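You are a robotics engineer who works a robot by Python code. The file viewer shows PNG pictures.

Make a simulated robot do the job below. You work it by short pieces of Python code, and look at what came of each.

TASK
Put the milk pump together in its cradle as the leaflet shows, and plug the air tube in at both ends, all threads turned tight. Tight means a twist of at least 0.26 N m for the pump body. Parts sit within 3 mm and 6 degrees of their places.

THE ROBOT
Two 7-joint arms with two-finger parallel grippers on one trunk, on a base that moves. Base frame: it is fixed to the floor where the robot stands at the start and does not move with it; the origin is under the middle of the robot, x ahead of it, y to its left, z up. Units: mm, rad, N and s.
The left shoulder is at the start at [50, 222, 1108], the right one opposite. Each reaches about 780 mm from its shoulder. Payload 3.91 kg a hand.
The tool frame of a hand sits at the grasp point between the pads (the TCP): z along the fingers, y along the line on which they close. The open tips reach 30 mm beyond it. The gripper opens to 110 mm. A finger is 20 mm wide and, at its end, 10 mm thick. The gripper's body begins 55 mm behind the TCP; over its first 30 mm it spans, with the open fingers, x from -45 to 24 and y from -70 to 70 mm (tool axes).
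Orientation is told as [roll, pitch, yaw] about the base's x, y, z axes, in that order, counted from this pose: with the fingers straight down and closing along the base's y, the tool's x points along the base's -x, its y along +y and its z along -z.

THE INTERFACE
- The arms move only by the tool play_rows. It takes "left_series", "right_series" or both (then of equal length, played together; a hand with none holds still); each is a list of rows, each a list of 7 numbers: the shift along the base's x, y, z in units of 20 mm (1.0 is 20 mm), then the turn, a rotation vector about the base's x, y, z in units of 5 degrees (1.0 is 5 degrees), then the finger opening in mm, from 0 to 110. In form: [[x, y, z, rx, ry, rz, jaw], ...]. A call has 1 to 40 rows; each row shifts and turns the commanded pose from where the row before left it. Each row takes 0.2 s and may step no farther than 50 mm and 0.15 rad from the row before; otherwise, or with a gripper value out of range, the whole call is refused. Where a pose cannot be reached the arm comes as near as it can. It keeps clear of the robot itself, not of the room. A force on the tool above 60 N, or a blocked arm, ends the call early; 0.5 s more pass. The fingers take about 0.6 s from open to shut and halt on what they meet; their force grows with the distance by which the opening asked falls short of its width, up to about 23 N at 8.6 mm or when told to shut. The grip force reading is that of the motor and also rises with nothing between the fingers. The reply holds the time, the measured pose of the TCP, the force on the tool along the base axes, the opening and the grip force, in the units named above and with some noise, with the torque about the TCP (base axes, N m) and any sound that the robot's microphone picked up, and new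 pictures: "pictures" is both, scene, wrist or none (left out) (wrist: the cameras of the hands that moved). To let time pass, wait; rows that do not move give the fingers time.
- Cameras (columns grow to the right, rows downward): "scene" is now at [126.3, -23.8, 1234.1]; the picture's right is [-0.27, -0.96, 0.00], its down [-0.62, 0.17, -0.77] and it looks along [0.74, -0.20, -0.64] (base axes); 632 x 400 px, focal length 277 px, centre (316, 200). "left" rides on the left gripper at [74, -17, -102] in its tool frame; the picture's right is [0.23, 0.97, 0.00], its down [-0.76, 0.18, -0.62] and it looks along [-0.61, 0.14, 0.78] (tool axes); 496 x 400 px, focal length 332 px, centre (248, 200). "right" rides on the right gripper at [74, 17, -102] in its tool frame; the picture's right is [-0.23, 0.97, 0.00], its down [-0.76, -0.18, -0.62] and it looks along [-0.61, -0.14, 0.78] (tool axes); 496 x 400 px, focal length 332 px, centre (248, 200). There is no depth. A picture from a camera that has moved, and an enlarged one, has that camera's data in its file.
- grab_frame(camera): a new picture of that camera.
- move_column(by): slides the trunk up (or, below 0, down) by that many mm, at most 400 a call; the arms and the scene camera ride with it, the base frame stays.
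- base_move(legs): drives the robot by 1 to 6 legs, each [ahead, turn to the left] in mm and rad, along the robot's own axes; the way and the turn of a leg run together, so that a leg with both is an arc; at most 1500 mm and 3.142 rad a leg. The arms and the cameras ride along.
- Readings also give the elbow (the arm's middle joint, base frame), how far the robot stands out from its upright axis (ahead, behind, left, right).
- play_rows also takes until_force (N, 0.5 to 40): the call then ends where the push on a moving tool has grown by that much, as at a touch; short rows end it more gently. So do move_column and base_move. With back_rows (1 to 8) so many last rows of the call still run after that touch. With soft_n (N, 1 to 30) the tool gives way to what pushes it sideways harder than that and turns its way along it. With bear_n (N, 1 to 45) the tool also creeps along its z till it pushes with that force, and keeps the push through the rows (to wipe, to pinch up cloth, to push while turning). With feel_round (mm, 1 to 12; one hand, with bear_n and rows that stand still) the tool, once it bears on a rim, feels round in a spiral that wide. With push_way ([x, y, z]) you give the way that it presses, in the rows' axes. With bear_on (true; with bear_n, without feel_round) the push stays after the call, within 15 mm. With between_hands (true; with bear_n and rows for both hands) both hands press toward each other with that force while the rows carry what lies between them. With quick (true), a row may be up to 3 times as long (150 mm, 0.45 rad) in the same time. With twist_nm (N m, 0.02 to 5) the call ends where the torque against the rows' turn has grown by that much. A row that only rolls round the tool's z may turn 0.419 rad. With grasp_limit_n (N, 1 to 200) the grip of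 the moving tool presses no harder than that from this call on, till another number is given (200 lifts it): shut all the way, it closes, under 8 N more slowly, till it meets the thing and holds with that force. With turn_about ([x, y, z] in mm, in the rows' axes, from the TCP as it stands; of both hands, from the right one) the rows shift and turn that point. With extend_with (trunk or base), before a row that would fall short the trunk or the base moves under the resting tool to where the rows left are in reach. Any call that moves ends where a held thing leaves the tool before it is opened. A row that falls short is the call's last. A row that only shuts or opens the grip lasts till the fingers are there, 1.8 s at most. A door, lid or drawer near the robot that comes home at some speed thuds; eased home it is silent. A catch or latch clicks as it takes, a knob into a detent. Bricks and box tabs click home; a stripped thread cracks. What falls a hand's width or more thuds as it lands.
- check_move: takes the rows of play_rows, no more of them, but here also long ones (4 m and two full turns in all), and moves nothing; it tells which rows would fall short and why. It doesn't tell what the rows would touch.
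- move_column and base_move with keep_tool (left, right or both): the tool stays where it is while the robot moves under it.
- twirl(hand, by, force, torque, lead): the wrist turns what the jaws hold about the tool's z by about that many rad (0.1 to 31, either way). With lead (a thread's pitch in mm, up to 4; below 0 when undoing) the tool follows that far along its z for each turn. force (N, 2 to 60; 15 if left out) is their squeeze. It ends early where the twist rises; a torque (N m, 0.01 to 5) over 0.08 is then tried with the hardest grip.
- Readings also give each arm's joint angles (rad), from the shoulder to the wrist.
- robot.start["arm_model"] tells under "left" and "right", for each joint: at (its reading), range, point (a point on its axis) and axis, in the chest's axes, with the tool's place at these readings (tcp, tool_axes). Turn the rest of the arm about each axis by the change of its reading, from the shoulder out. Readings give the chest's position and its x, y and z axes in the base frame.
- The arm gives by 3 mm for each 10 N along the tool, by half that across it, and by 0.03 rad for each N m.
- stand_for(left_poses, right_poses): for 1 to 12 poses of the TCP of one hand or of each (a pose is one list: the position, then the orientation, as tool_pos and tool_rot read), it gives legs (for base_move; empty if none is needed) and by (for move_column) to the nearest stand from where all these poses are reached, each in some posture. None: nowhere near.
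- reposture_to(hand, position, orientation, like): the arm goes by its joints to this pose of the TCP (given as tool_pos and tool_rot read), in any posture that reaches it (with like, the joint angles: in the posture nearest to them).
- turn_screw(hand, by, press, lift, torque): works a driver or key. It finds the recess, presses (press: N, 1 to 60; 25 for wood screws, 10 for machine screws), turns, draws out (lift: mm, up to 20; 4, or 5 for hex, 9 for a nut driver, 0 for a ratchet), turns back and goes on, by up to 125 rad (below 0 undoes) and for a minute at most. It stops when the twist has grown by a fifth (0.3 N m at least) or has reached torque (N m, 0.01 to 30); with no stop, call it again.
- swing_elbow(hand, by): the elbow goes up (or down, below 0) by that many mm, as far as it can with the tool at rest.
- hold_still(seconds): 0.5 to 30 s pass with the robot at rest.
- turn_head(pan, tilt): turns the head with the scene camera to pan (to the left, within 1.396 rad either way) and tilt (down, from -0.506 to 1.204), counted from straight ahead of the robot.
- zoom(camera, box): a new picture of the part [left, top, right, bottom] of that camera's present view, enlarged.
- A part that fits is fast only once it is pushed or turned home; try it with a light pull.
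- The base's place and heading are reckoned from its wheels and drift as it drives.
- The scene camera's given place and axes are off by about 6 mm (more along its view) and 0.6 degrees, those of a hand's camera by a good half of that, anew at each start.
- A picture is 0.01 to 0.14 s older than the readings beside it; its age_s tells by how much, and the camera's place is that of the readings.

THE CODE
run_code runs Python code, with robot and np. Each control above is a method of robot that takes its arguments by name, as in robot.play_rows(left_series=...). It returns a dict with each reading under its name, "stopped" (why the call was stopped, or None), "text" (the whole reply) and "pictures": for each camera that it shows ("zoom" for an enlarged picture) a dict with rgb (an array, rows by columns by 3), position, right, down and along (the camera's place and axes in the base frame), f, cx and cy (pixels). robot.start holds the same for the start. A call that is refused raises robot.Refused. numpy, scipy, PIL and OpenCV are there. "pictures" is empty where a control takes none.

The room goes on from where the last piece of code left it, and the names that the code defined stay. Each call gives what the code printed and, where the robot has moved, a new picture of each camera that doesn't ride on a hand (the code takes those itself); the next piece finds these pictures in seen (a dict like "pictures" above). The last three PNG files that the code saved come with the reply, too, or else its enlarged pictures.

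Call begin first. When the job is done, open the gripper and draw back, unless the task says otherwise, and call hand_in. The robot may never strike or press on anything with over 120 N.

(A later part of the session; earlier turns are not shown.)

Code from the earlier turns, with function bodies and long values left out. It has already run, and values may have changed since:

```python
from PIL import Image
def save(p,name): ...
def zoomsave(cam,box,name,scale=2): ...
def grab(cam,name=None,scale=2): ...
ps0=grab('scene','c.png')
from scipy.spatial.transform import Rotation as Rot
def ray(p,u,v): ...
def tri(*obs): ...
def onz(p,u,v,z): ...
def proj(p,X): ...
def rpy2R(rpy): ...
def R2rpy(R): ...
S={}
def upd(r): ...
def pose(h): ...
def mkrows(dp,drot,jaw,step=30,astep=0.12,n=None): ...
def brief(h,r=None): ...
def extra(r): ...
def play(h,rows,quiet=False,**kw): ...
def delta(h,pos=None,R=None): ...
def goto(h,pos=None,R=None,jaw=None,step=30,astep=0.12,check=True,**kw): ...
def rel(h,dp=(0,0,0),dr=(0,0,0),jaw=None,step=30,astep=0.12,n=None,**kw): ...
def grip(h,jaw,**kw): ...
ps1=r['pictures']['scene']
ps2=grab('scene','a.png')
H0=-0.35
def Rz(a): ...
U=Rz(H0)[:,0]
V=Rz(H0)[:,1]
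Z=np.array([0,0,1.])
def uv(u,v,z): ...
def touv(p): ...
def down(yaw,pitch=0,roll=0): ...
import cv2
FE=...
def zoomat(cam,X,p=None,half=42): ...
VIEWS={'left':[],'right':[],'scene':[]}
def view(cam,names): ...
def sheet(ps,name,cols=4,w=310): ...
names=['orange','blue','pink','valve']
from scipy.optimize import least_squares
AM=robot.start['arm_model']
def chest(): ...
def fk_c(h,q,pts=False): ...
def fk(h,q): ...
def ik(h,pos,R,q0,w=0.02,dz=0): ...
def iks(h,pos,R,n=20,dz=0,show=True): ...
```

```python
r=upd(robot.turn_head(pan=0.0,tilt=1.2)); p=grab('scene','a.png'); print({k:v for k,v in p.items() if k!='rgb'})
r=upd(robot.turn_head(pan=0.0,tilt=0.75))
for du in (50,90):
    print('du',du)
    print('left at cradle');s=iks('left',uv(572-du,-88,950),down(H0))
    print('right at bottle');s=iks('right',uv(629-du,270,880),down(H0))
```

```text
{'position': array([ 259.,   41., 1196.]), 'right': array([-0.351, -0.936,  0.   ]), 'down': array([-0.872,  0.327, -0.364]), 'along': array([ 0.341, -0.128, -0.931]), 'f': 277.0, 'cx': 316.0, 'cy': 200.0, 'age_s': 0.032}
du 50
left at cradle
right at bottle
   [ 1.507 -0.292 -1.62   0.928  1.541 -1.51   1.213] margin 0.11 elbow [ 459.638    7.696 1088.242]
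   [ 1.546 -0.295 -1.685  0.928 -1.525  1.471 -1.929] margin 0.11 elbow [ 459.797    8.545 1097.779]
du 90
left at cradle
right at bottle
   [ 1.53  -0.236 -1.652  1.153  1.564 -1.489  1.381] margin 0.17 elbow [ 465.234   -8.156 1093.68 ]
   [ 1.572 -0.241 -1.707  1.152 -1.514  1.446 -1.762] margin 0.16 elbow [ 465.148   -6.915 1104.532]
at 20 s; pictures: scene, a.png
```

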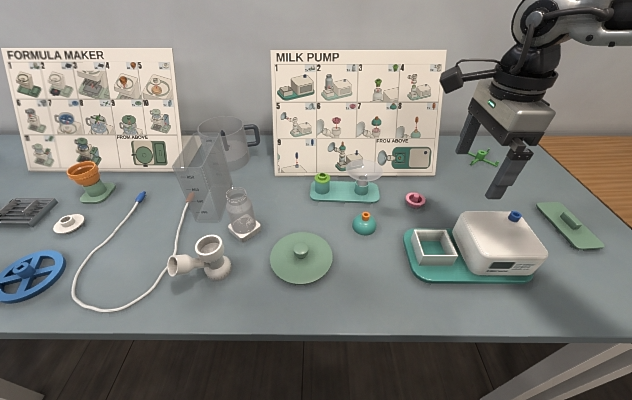

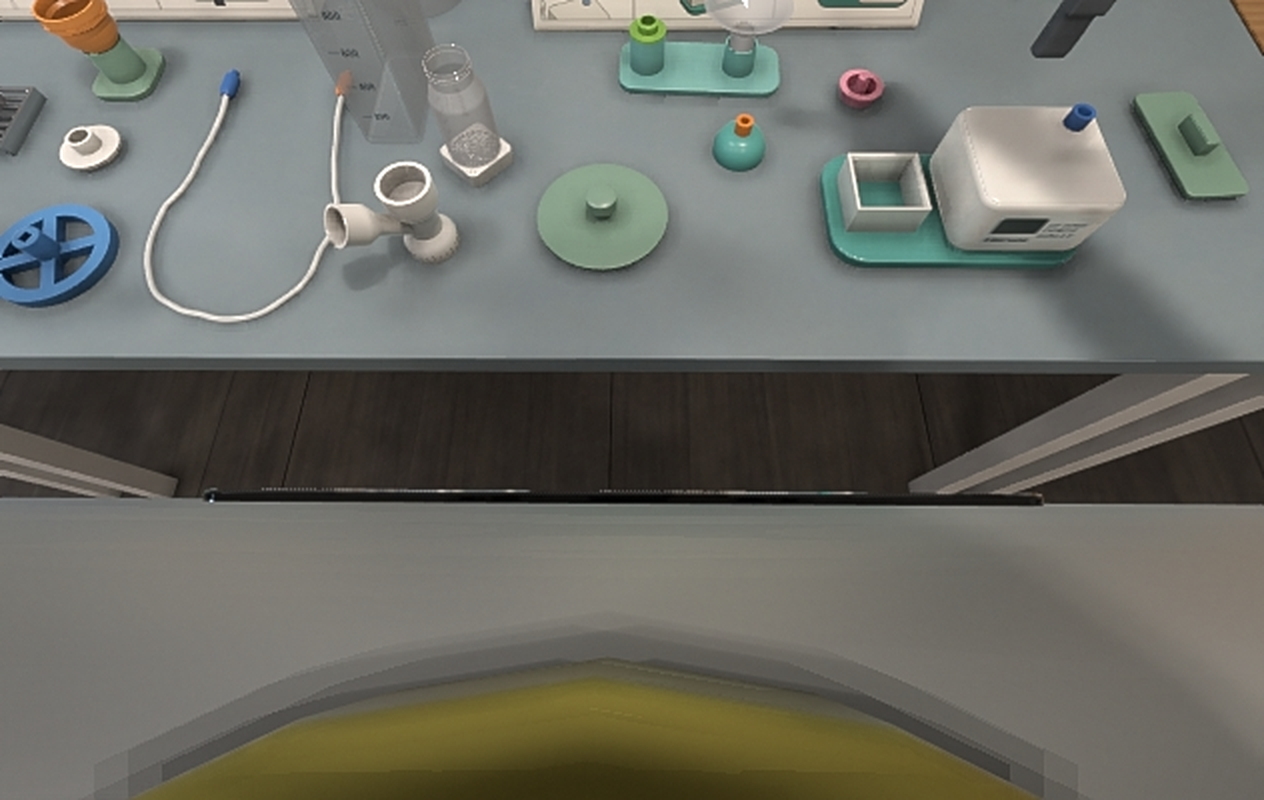

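```python
goto('left',uv(480,400,1120),down(H0-2.4))
p=grab('left','a.png');pl_body=p
for z in (300,500,790,900):
    for d in (100,200,300):
        c=np.r_[S['robot x, y, heading'][:2],0]+U*d+Z*z
        print(z,d,proj(p,c)*2)
```

```text
>> left joints allow a turn about the tool's z of: [1.571, -4.712]
left pos [ 587.6  210.8 1119.5] rot [-0.002  0.002 -2.755] F [ 0.2  0.2 -0.3] T [ 0.01 -0.01 -0.01] gap 109.9 grip 0.1 stop None
300 100 [461.928 246.975]
300 200 [517.674 210.526]
300 300 [577.715 171.269]
500 100 [455.318 317.31 ]
500 200 [521.632 276.876]
500 300 [594.096 232.693]
790 100 [439.728 483.195]
790 200 [531.188 437.087]
790 300 [634.69  384.909]
900 100 [430.295 583.567]
900 200 [537.127 536.652]
900 300 [660.687 482.391]
at 25 s; pictures: scene, a.png
```

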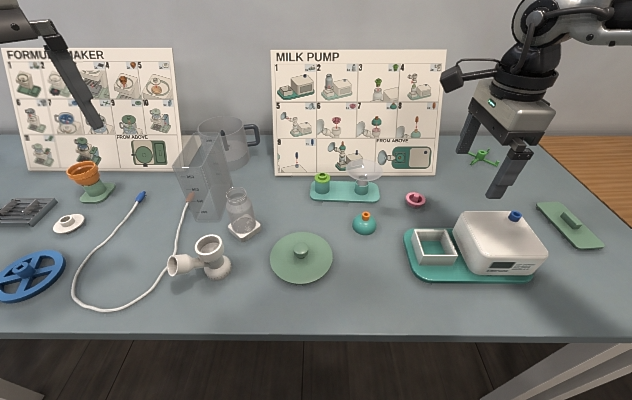

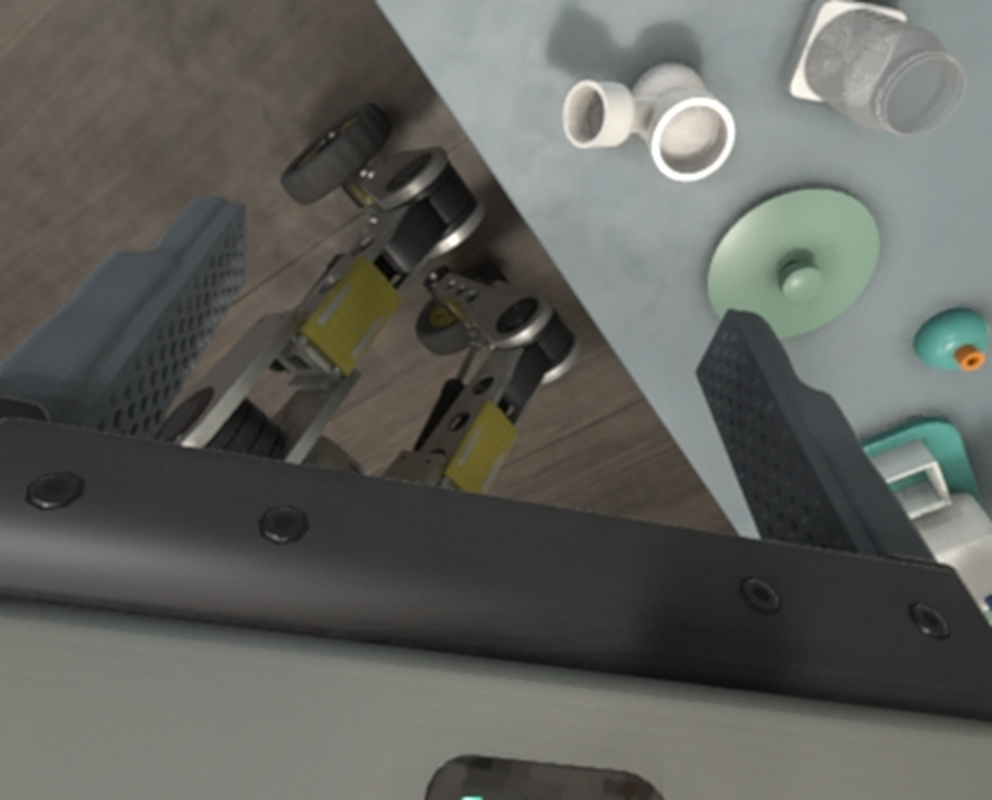

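```python
goto('right',uv(520,-200,1080),down(H0-1.0))
s=iks('right',uv(520,-150,1080),down(H0))
s2=iks('left',uv(520,400,1080),down(H0))
print(S['left_joint angles'],S['right_joint angles'])
```

```text
>> right joints allow a turn about the tool's z of: [4.887, -1.571]
right pos [ 421.1 -364.2 1078.6] rot [ 0.006 -0.002 -1.35 ] F [-0.2 -0.5  0.8] T [-0.02  0.01  0.01] gap 110.1 grip 0.0 stop None
   [-0.529  2.239  0.783  1.859 -0.992  1.534 -2.453] margin 0.33 elbow [ 286.79  -320.093 1269.737]
   [-0.526  2.24   0.779  1.859  2.152 -1.532  0.687] margin 0.33 elbow [ 286.514 -319.842 1270.273]
   [ 2.176  1.039 -1.777  1.859 -1.188  1.789 -2.32 ] margin 0.22 elbow [ 316.065 -342.006 1200.364]
   [ 2.176  1.039 -1.777  1.859  1.954 -1.789  0.821] margin 0.22 elbow [ 315.99  -342.043 1200.376]
   [-0.509  2.23   0.771  1.879 -0.989  1.533 -2.428] margin 0.34 elbow [ 291.113  575.863 1269.75 ]
   [-0.508  2.231  0.77   1.879  2.154 -1.532  0.713] margin 0.33 elbow [ 291.054  575.712 1269.999]
   [ 2.181  1.051 -1.774  1.879 -1.183  1.793 -2.291] margin 0.21 elbow [ 321.809  597.478 1199.065]
   [ 2.18   1.051 -1.772  1.879  1.958 -1.794  0.85 ] margin 0.21 elbow [ 321.893  597.466 1198.97 ]
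[2.342, 1.089, -1.785, 1.944, 2.082, -1.88, -1.492] [-0.689, 2.046, 1.012, 1.82, -1.154, 1.716, -1.506]
at 27 s; pictures: scene
```

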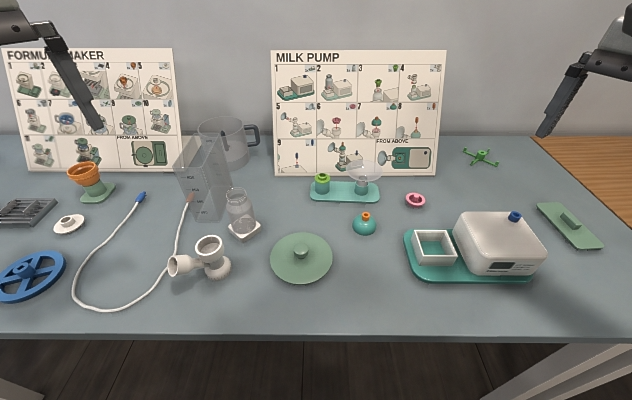

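```python
goto('left',uv(520,400,1080),down(H0))
r=upd(robot.move_column(by=120));extra(r)
r=upd(robot.reposture_to(hand='right',position=list(map(float,uv(520,-150,1200))),orientation=[0,0,H0],like=[2.176,1.039,-1.777,1.859,1.954,-1.789,0.821]));print(r['text'])
```

```text
>> left joints allow a turn about the tool's z of: [3.84, -2.269]
left pos [ 626.5  199.7 1080.1] rot [-0.001  0.003 -0.347] F [ 0.8  0.  -1. ] T [-0.01  0.    0.  ] gap 109.9 grip 0.0 stop None
clock: 38.9
left_tool_pos: [626.1, 198.9, 1199.8]
left_tool_rot: [-0.001, 0.003, -0.353]
left_contact_force: [0.5, -0.4, 0.7]
left_wrist_torque: [-0.01, 0.01, 0.05]
left_finger_gap: 109.9
left_grasp_force: 0.1
left_joint angles: [2.435, 1.004, -2.094, 1.878, 2.053, -1.669, 0.785]
left_elbow: [490.1, 449.5, 1352.6]
right_tool_pos: [436.9, -320.0, 1199.7]
right_tool_rot: [0.002, 0.0, -0.35]
right_contact_force: [0.4, 0.6, 0.2]
right_wrist_torque: [-0.02, -0.01, 0.0]
right_finger_gap: 110.1
right_grasp_force: 0.0
right_joint angles: [2.101, 1.049, -1.679, 1.861, 1.932, -1.829, 0.838]
right_elbow: [183.5, -430.3, 1308.6]
trunk travel left (down, up): [-470.0, 13.0]
robot x, y, heading: [166.9, 76.7, -0.36]
stands out: [439.0, 293.0, 535.0, 535.0]
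chest position: [167.2, 75.0, 1227.2]
chest axes: [[0.9361, -0.3517, 0.0001], [0.3517, 0.9361, 0.0], [-0.0001, 0.0001, 1.0]]
head pan, tilt: [0.0, 0.752]
at 39 s; pictures: scene
```

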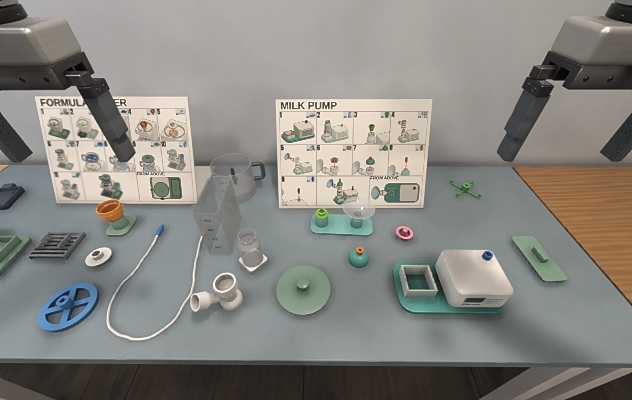

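```python
r=upd(robot.base_move(legs=[[70,0]]));extra(r);print(r['stopped'],S['robot x, y, heading'],touv(np.array(S['chest position'])))
r=upd(robot.move_column(by=-100));extra(r)
VIEWS={'left':[],'right':[],'scene':[]}
for (u,v,z,yaw,pit,rol) in [(560,-170,1000,0,0,0),(630,40,980,0,0,0),(620,-130,1020,0.75,0,0),(640,-220,1020,1.5,0,0),(660,-60,1010,1.5,0,0),(560,-100,1050,0,0,0),(640,-60,1010,-0.8,0,0),(640,90,1000,-1.57,0,0),(620,-140,980,-1.57,0,0),(660,-20,1020,-2.3,0,0)]:
    try: goto('right',uv(u,v,z),down(H0+yaw,pit,rol),quiet=True)
    except RuntimeError as e: print(e);continue
    view('right',names)
sheet([d['full'] for d in VIEWS['right']],'a.png')
sheet([d[n] for d in VIEWS['right'] for n in names if n in d],'b.png',cols=6,w=200)
```

```text
None [233.8, 50.2, -0.358] [ 201.343  128.213 1227.9  ]
  >> right joints allow a turn about the tool's z of: [2.094, -3.84]
  >> right joints allow a turn about the tool's z of: [2.094, -4.189]
  >> right joints allow a turn about the tool's z of: [2.967, -3.142]
  >> right joints allow a turn about the tool's z of: [3.84, -2.094]
  >> right joints allow a turn about the tool's z of: [3.84, -2.443]
  >> right joints allow a turn about the tool's z of: [1.92, -4.014]
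  >> right joints allow a turn about the tool's z of: [1.222, -4.712]
  >> right joints allow a turn about the tool's z of: [0.698, -5.76]
  >> right joints allow a turn about the tool's z of: [0.524, -5.411]
  >> right joints allow a turn about the tool's z of: [0.0, -6.283]
at 66 s; pictures: scene, a.png, b.png
```

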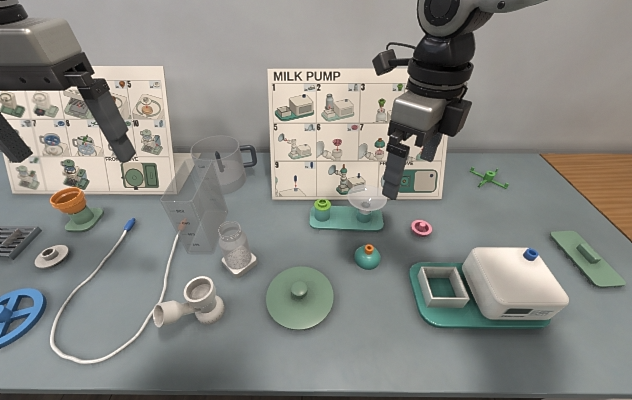

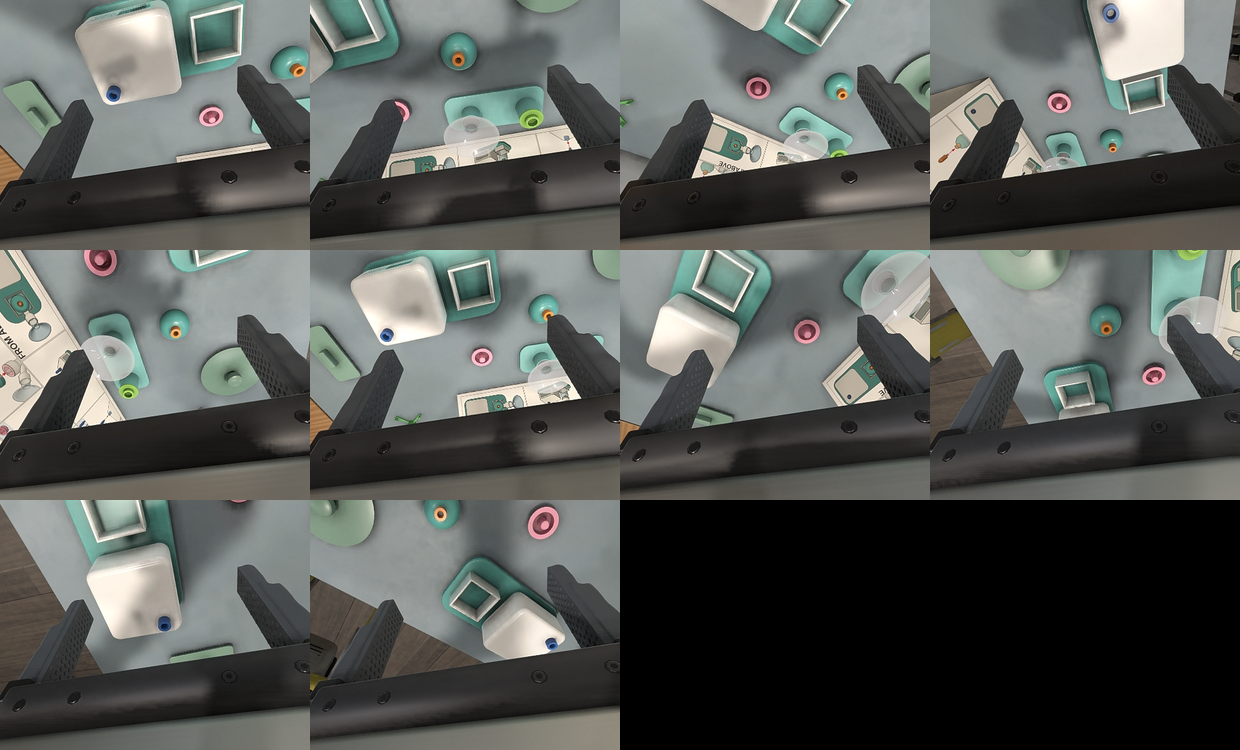

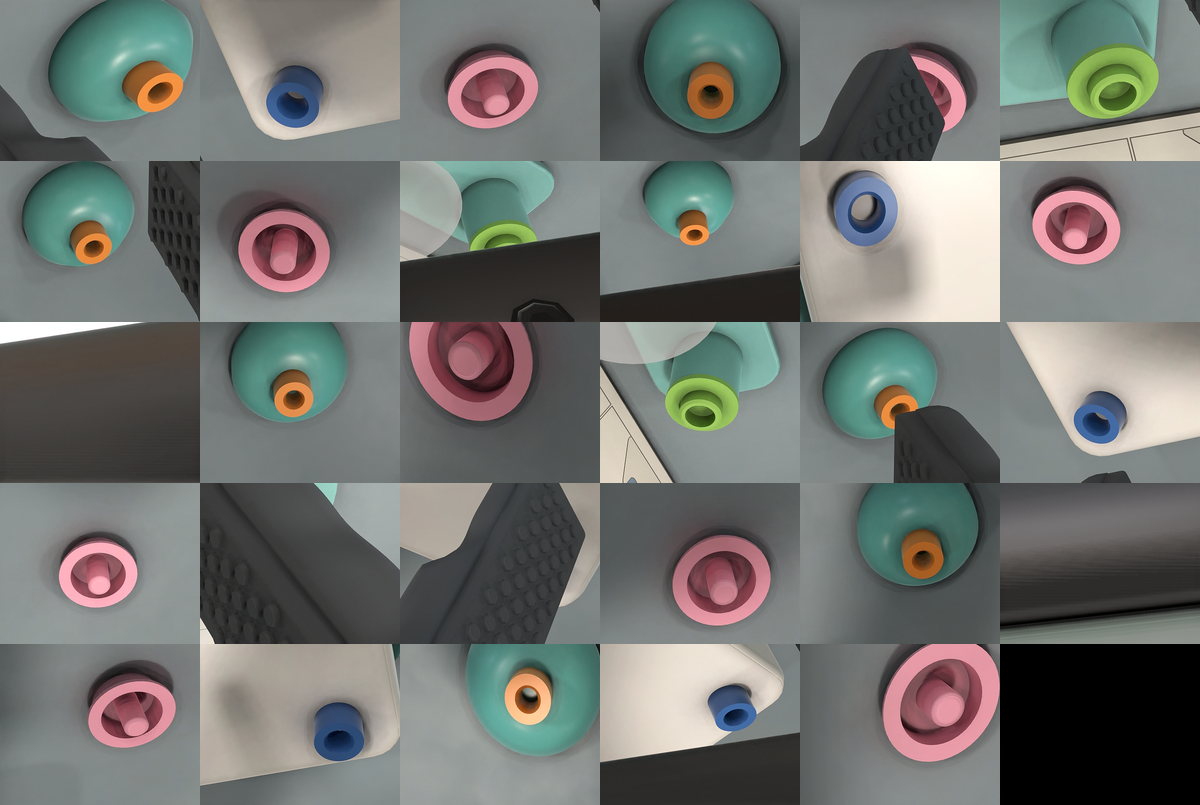

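```python
def Raxis(ax,a): return Rot.from_rotvec(np.asarray(ax,float)*a).as_matrix()
for (u,v,z,yaw,tu,tv) in [(650,-110,1000,0,0,0.4),(620,-20,980,0,0,0.45),(560,-190,1000,0,0.4,0.2),(600,-20,1000,0,-0.4,0.2),(560,-120,1020,0,0,-0.3)]:
    try: goto('right',uv(u,v,z),Raxis(V,tv)@Raxis(U,tu)@down(H0+yaw),quiet=True)
    except RuntimeError as e: print(e);continue
    view('right',names)
def mask(rgb,n):
    hsv=cv2.cvtColor(np.ascontiguousarray(rgb).astype(np.uint8),cv2.COLOR_RGB2HSV).astype(int);h,s,v=hsv[...,0],hsv[...,1],hsv[...,2]
    r,g,b=[rgb[...,i].astype(int) for i in range(3)]
    if n=='orange': m=(r-g>12)&(r-b>35)&(h<25)
    if n=='blue': m=(b-r>22)&(h>100)&(h<125)
    if n=='pink': m=(r-g>30)&((h>160)|(h<3))
    if n=='valve': m=(g-b>40)&(h>30)&(h<60)
    return m.astype(np.uint8)
def blob(p,n):
    m=cv2.morphologyEx(mask(p['rgb'],n),cv2.MORPH_OPEN,np.ones((3,3),np.uint8))
    cs,_=cv2.findContours(m,cv2.RETR_EXTERNAL,cv2.CHAIN_APPROX_NONE)
    if not cs: return None
    c=max(cs,key=cv2.contourArea)
    if cv2.contourArea(c)<300: return None
    hull=cv2.convexHull(c);M=cv2.moments(hull)
    x,y,w,h=cv2.boundingRect(c)
    if x<1 or y<1 or x+w>m.shape[1]-1 or y+h>m.shape[0]-1 or cv2.contourArea(c)/M['m00']<0.95: return None
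    return M['m10']/M['m00']+0.5,M['m01']/M['m00']+0.5,c
def getobs(cam,ns):
    obs=[];ims=[]
    for i,d in enumerate(VIEWS[cam]):
        for n in ns:
            if n in d:
                b=blob(d[n],n)
                if b is None: continue
                im=np.ascontiguousarray(d[n]['rgb']).copy();cv2.drawContours(im,[b[2]],-1,(255,255,0),1);cv2.putText(im,str(len(obs)),(5,40),0,1.5,(255,255,255),3);ims.append(im)
                obs.append((i,n,d[n],b[0],b[1]))
    return obs,ims
obsR,ims=getobs('right',['orange','blue','pink']);sheet(ims,'a.png',cols=6,w=200)
```

```text
>> right joints allow a turn about the tool's z of: [2.443, -3.665]
  >> right joints allow a turn about the tool's z of: [2.443, -4.014]
  >> right joints allow a turn about the tool's z of: [2.443, -3.491]
  >> right joints allow a turn about the tool's z of: [2.094, -4.189]
  >> right joints allow a turn about the tool's z of: [1.745, -4.014]
at 80 s; pictures: scene, a.png
```

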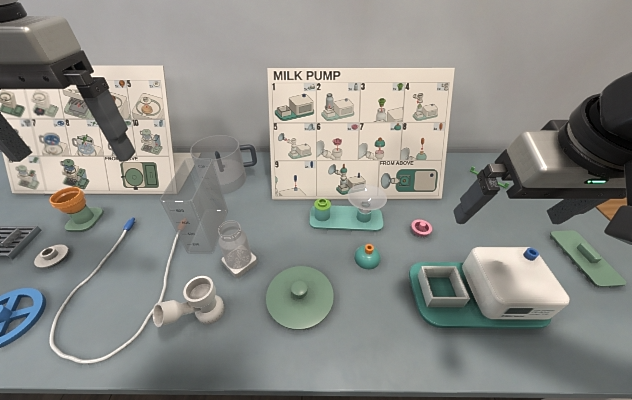

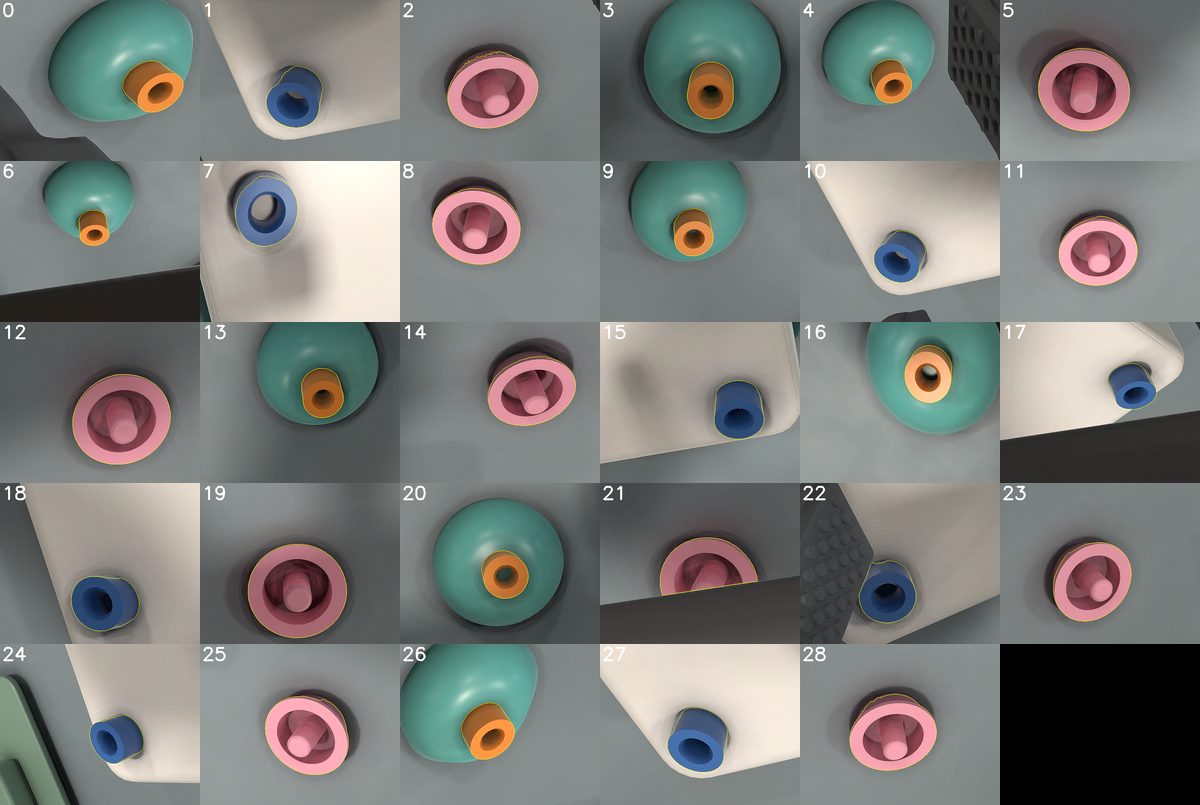

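```python
CAL={'left':np.zeros(6),'right':np.zeros(6),'scene':np.zeros(6)}
def corr(p,c):
    B=np.stack([p['right'],p['down'],p['along']],1);Uu,_,Vt=np.linalg.svd(B);B=Uu@Vt
    q=dict(p);q['position']=np.array(p['position'])+B@c[:3];B2=B@Rot.from_rotvec(c[3:]).as_matrix()
    q['right'],q['down'],q['along']=B2[:,0],B2[:,1],B2[:,2];return q
def bundle(obs,ns,fixed={}):
    def f(x,raw=False):
        P={n:x[6+3*i:9+3*i] for i,n in enumerate(ns)};P.update(fixed);e=[]
        for i,n,p,u,v in obs:
            o,d=ray(corr(p,x[:6]),u,v);w=P[n]-o;e.append(w-d*(w@d))
        if raw: return np.array(e)
        return np.r_[np.ravel(e)/0.4,x[:3]/3,x[3:6]/0.006]
    x0=np.r_[np.zeros(6),np.ravel([FE[n] for n in ns])]
    s=least_squares(f,x0,loss='soft_l1',x_scale=np.r_[1,1,1,.003,.003,.003,np.ones(3*len(ns))])
    print('before',np.linalg.norm(f(np.r_[np.zeros(6),s.x[6:]],True),axis=1).round(1));print('after',np.linalg.norm(f(s.x,True),axis=1).round(1))
    cov=np.linalg.inv(s.jac.T@s.jac);print('cal',s.x[:3],np.degrees(s.x[3:6]),'sd',np.sqrt(np.diag(cov)))
    P={n:s.x[6+3*i:9+3*i] for i,n in enumerate(ns)}
    for n in ns: print(n,P[n],touv(P[n]))
    return s.x[:6],P
o=[ob for k,ob in enumerate(obsR) if k not in(21,22)]
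c,P=bundle(o,['orange','blue','pink']);CAL['right']=c;FE.update(P)
```

```text
before [2.3 4.8 4.1 2.8 3.2 4.3 3.  2.9 3.1 2.9 3.7 3.3 2.6 3.2 3.2 3.1 5.  2.7 4.4 2.4 2.7 3.8 4.7 4.  1.3 3.6 2.1]
after [0.6 1.2 1.2 0.8 1.4 1.3 0.8 0.9 0.8 0.3 0.4 0.3 0.4 0.5 0.4 0.9 1.9 0.2 0.7 0.8 0.5 0.4 1.4 1.  1.6 0.4 1.1]
cal [-2.408 -2.79  -2.847] [-0.489 -0.173  0.17 ] sd [0.961 1.053 0.848 0.003 0.003 0.002 0.311 0.268 0.773 0.445 0.422 0.751 0.321 0.321 0.767]
orange [ 623.845 -204.36   810.896] [656.097  21.945 810.896]
blue [ 485.821 -431.786  862.251] [ 604.425 -239.021  862.251]
pink [ 647.232 -349.11   792.762] [ 727.702 -106.01   792.762]
at 80 s; pictures: none, as the robot has not moved
```

```python
for d in VIEWS['right'][:6]:
    p,R=d['pose']
    print([ (R.T@(d[k]['position']-p)).round(1).tolist()+[(R.T@d[k]['along']).round(4).tolist()] for k in d if k!='pose'][:3])
ns=['orange','blue','pink']
def f(x,raw=False):
    P={n:x[8+3*i:11+3*i] for i,n in enumerate(ns)};e=[]
    for i,n,p,u,v in o:
        a,b=(u-p['cx'])/p['f'],(v-p['cy'])/p['f'];k=1+x[6]+x[7]*(a*a+b*b)
        oo,d=ray(corr(p,x[:6]),p['cx']+a*k*p['f'],p['cy']+b*k*p['f']);w=P[n]-oo;e.append(w-d*(w@d))
    if raw: return np.array(e)
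    return np.r_[np.ravel(e)/0.4,x[:3]/3,x[3:6]/0.006]
s=least_squares(f,np.r_[np.zeros(8),np.ravel([FE[n] for n in ns])],loss='soft_l1',x_scale=np.r_[1,1,1,.003,.003,.003,.01,.01,np.ones(9)])
print(s.x,np.linalg.norm(f(s.x,True),axis=1).round(1))
print([ob[0] for ob in o])
```

```text
[[73.3, 18.4, -102.2, [-0.6069, -0.141, 0.7821]], [73.3, 18.4, -102.2, [-0.6069, -0.141, 0.7821]], [73.3, 18.4, -102.2, [-0.6069, -0.141, 0.7821]]]
[[72.6, 17.5, -102.1, [-0.6048, -0.1416, 0.7837]], [72.6, 17.5, -102.1, [-0.6048, -0.1416, 0.7837]], [72.6, 17.5, -102.1, [-0.6048, -0.1416, 0.7837]]]
[[71.6, 19.7, -102.1, [-0.6081, -0.1415, 0.7811]], [71.6, 19.7, -102.1, [-0.6081, -0.1415, 0.7811]], [71.6, 19.7, -102.1, [-0.6081, -0.1415, 0.7811]]]
[[73.7, 16.6, -102.2, [-0.6058, -0.1415, 0.783]], [73.7, 16.6, -102.2, [-0.6058, -0.1415, 0.783]], [73.7, 16.6, -102.2, [-0.6058, -0.1415, 0.783]]]
[[73.2, 16.9, -102.3, [-0.6058, -0.1411, 0.783]], [73.2, 16.9, -102.3, [-0.6058, -0.1411, 0.783]], [73.2, 16.9, -102.3, [-0.6058, -0.1411, 0.783]]]
[[74.6, 15.7, -102.0, [-0.6062, -0.1398, 0.7829]], [74.6, 15.7, -102.0, [-0.6062, -0.1398, 0.7829]], [74.6, 15.7, -102.0, [-0.6062, -0.1398, 0.7829]]]
[  -2.599   -2.769   -7.215   -0.008   -0.002    0.003   -0.013   -0.001  623.866 -204.299  810.671  485.663 -432.105  861.853  647.194 -349.05   792.753] [0.9 1.3 1.1 0.9 1.4 1.3 0.8 0.6 0.7 0.3 0.1 0.3 0.4 0.5 0.3 0.9 1.6 0.1 0.5 0.8 0.6 0.4 1.3 1.  1.4 0.5 1.1]
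[0, 0, 0, 1, 2, 2, 3, 3, 3, 4, 5, 5, 6, 7, 7, 8, 9, 9, 10, 10, 11, 12, 13, 13, 14, 14, 14]
at 80 s; pictures: none, as the robot has not moved
```

```python
goto('right',uv(600,-200,980),down(H0),quiet=True)
p=grab('right');u0,v0=proj(p,FE['blue']);box=[int(u0-42),int(v0-34),int(u0+42),int(v0+34)]
for i in range(12):
    r=upd(robot.hold_still(seconds=0.5))
    z=robot.zoom(camera='right',box=box)['pictures']['zoom'];b=blob(z,'blue')
    print(S['right_tool_pos'],S['right_tool_rot'],S['robot x, y, heading'],S['chest position'],z['position'],np.round(b[:2],1),onz(corr(z,CAL['right']),b[0],b[1],862))
```

```text
>> right joints allow a turn about the tool's z of: [2.269, -3.665]
[495.5, -395.6, 980.0] [-0.006, 0.005, -0.35] [234.1, 50.1, -0.358] [232.0, 51.4, 1131.7] [ 432.7 -354.1 1081.8] [285.3 213.9] [ 487.121 -433.719  862.   ]
[495.5, -395.6, 980.1] [-0.004, 0.004, -0.35] [234.1, 50.1, -0.358] [231.9, 51.4, 1131.7] [ 432.6 -354.1 1081.9] [285.1 212. ] [ 486.971 -433.666  862.   ]
[495.5, -395.6, 980.1] [-0.004, 0.004, -0.35] [234.1, 50.1, -0.358] [231.9, 51.4, 1131.7] [ 432.6 -354.1 1081.9] [285.4 212.2] [ 487.001 -433.633  862.   ]
[495.5, -395.6, 980.1] [-0.004, 0.004, -0.35] [234.1, 50.1, -0.358] [231.9, 51.4, 1131.7] [ 432.6 -354.1 1081.9] [285.3 212.6] [ 487.01  -433.657  862.   ]
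[495.5, -395.6, 980.1] [-0.004, 0.004, -0.35] [234.1, 50.1, -0.358] [231.9, 51.4, 1131.7] [ 432.6 -354.1 1081.9] [285.2 212.3] [ 486.978 -433.667  862.   ]
[495.5, -395.6, 980.1] [-0.004, 0.004, -0.35] [234.1, 50.1, -0.358] [231.9, 51.4, 1131.7] [ 432.6 -354.1 1081.9] [285.1 212.5] [ 486.998 -433.693  862.   ]
[495.5, -395.6, 980.1] [-0.004, 0.004, -0.35] [234.1, 50.1, -0.358] [231.9, 51.4, 1131.7] [ 432.6 -354.1 1081.9] [285.  212.2] [ 486.961 -433.677  862.   ]
[495.5, -395.6, 980.1] [-0.004, 0.004, -0.35] [234.1, 50.1, -0.358] [231.9, 51.4, 1131.7] [ 432.6 -354.1 1081.9] [285.2 212.4] [ 486.986 -433.684  862.   ]
[495.5, -395.6, 980.1] [-0.004, 0.004, -0.35] [234.1, 50.1, -0.358] [231.9, 51.4, 1131.7] [ 432.6 -354.1 1081.9] [285.3 212.3] [ 486.989 -433.671  862.   ]
[495.5, -395.6, 980.1] [-0.004, 0.004, -0.35] [234.1, 50.1, -0.358] [231.9, 51.4, 1131.7] [ 432.6 -354.1 1081.9] [285.2 212.8] [ 487.022 -433.712  862.   ]
[495.5, -395.6, 980.1] [-0.004, 0.004, -0.35] [234.1, 50.1, -0.358] [231.9, 51.4, 1131.7] [ 432.6 -354.1 1081.9] [285.1 212.2] [ 486.969 -433.676  862.   ]
[495.5, -395.6, 980.1] [-0.004, 0.004, -0.35] [234.1, 50.1, -0.358] [231.9, 51.4, 1131.7] [ 432.6 -354.1 1081.9] [285.3 212.1] [ 486.968 -433.653  862.   ]
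at 87 s; pictures: scene, 199_zoom.png, 201_zoom.png, 203_zoom.png
```

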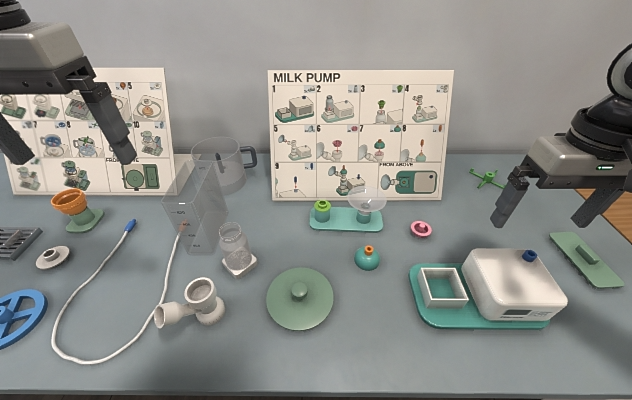

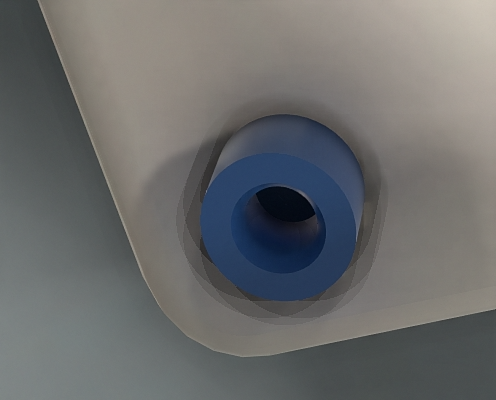

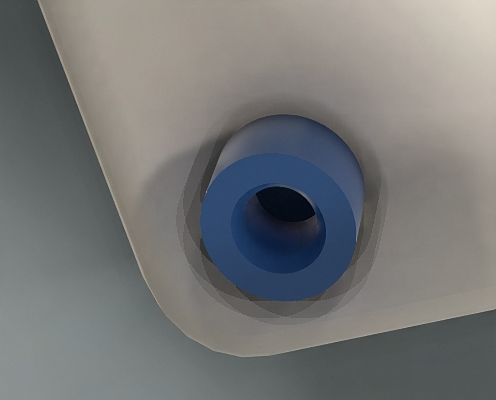

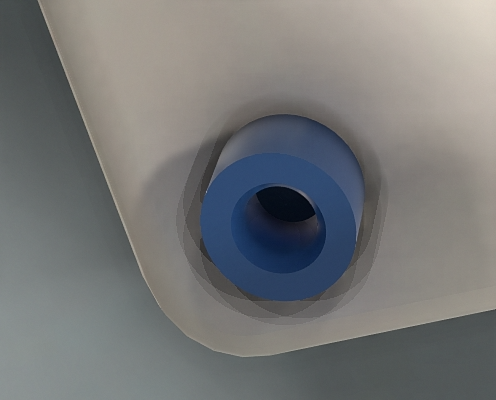

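```python
def nominal(h):
    t=np.mean([d['pose'][1].T@(d['full']['position']-d['pose'][0]) for d in VIEWS[h]],0)
    B=np.mean([d['pose'][1].T@np.stack([d['full'][k] for k in('right','down','along')],1) for d in VIEWS[h]],0)
    return t,B
t,B=nominal('right');print(t,B)
for mode in ('pos','rot','both'):
    o2=[]
    for i,n,p,u,v in o:
        pp,R=VIEWS['right'][i]['pose'];q=dict(p)
        if mode!='rot': q['position']=pp+R@t
        if mode!='pos': q['right'],q['down'],q['along']=(R@B).T
        o2.append((i,n,q,u,v))
    print(mode);bundle(o2,['orange','blue','pink'])
```

```text
[  73.636   17.398 -101.763] [[-0.227 -0.761 -0.607]
 [ 0.974 -0.178 -0.141]
 [-0.    -0.623  0.782]]
pos
before [2.8 3.2 3.6 3.9 1.9 1.8 3.7 3.4 4.1 3.7 5.  5.4 3.3 3.9 3.8 4.7 3.2 3.1 3.6 3.1 2.  4.  3.6 3.  3.  2.6 2.9]
after [0.3 0.8 1.1 1.5 1.5 1.8 0.2 0.6 0.4 0.6 1.4 1.7 0.5 0.9 0.4 1.4 0.5 0.2 1.2 0.9 1.2 0.3 0.2 0.7 0.5 0.9 0.9]
cal [-2.32  -1.417 -1.14 ] [-0.191 -0.211  0.129] sd [0.929 1.003 0.838 0.002 0.003 0.002 0.32  0.294 0.736 0.362 0.511 0.751 0.298 0.303 0.693]
orange [ 623.263 -205.637  810.131] [655.988  20.546 810.131]
blue [ 486.509 -431.579  862.261] [ 605.001 -238.591  862.261]
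pink [ 647.148 -349.531  792.065] [ 727.766 -106.434  792.065]
rot
before [1.7 4.8 3.8 2.9 2.7 3.9 3.2 2.8 3.2 2.9 3.6 2.4 2.4 2.7 2.9 2.7 5.6 3.5 4.9 2.7 2.2 3.7 5.7 4.4 1.2 4.2 2.5]
after [0.9 0.9 1.2 0.3 0.7 0.6 0.6 0.9 1.1 0.2 0.9 1.  0.7 1.2 0.3 0.7 2.2 1.1 0.4 0.4 0.1 0.7 2.1 1.4 0.5 0.3 0.4]
cal [-2.351 -0.9   -4.072] [-0.216 -0.192  0.244] sd [1.059 0.915 0.793 0.003 0.003 0.002 0.283 0.313 0.782 0.439 0.412 0.71  0.299 0.313 0.819]
orange [ 624.001 -204.282  811.622] [656.217  22.072 811.622]
blue [ 485.563 -431.549  863.261] [ 604.102 -238.887  863.261]
pink [ 647.191 -348.896  792.585] [ 727.589 -105.823  792.585]
both
before [2.  3.7 3.3 3.4 1.2 1.5 3.7 4.1 4.2 3.5 5.2 4.7 3.1 3.6 3.3 3.9 4.3 3.2 4.1 3.2 1.2 3.7 4.6 3.2 2.9 3.6 3.3]
after [0.4 0.6 0.7 0.4 1.8 2.5 0.3 1.4 1.  0.5 0.8 0.9 0.2 0.7 0.3 0.7 0.8 0.4 0.5 0.5 1.7 0.2 0.5 0.5 0.6 0.7 0.4]
cal [-2.158  0.217 -2.55 ] [ 0.015 -0.254  0.074] sd [0.858 0.909 0.766 0.002 0.002 0.002 0.296 0.268 0.712 0.331 0.5   0.714 0.298 0.289 0.644]
orange [ 623.439 -205.054  810.334] [655.954  21.154 810.334]
blue [ 486.353 -432.15   862.666] [ 605.05  -239.181  862.666]
pink [ 647.132 -349.303  791.79 ] [ 727.674 -106.225  791.79 ]
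at 87 s; pictures: none, as the robot has not moved
```

```python
goto('left',uv(560,620,1100),down(H0),quiet=True)
FE['bottle']=uv(640,275,835);FE['body']=uv(548,315,830)
def shot(cam,X=None,half=60):
    upd(robot.hold_still(seconds=0.5));p=grab(cam)
    if X is not None:
        z=zoomat(cam,X,p,half)
        return corr(p,CAL[cam]),(corr(z,CAL[cam]) if z is not None else None)
    return corr(p,CAL[cam])
def zz(cam,X,half=60):
    z=zoomat(cam,X,None,half);return corr(z,CAL[cam]) if z is not None else None
BV=[]
for (u,v,z,yaw) in [(600,150,990,1.4),(500,220,1030,0.4),(640,220,1040,1.7),(520,130,960,1.1)]:
    try: goto('right',uv(u,v,z),down(H0+yaw),quiet=True)
    except RuntimeError as e: print(e);continue
    p=shot('right');BV.append(dict(full=p,bottle=zz('right',FE['bottle'],75),body=zz('right',FE['body'],75)))
sheet([d['full'] for d in BV],'a.png',cols=2,w=620)
sheet([d['bottle'] for d in BV if d['bottle']],'b.png',cols=2,w=620)
sheet([d['body'] for d in BV if d['body']],'c.png',cols=2,w=620)
```

```text
>> left joints allow a turn about the tool's z of: [3.142, -2.793]
  >> right joints allow a turn about the tool's z of: [3.491, -2.967]
  >> right joints allow a turn about the tool's z of: [2.094, -4.363]
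  >> right joints allow a turn about the tool's z of: [3.665, -2.443]
  >> right joints allow a turn about the tool's z of: [3.142, -3.491]
at 100 s; pictures: scene, a.png, b.png, c.png
```

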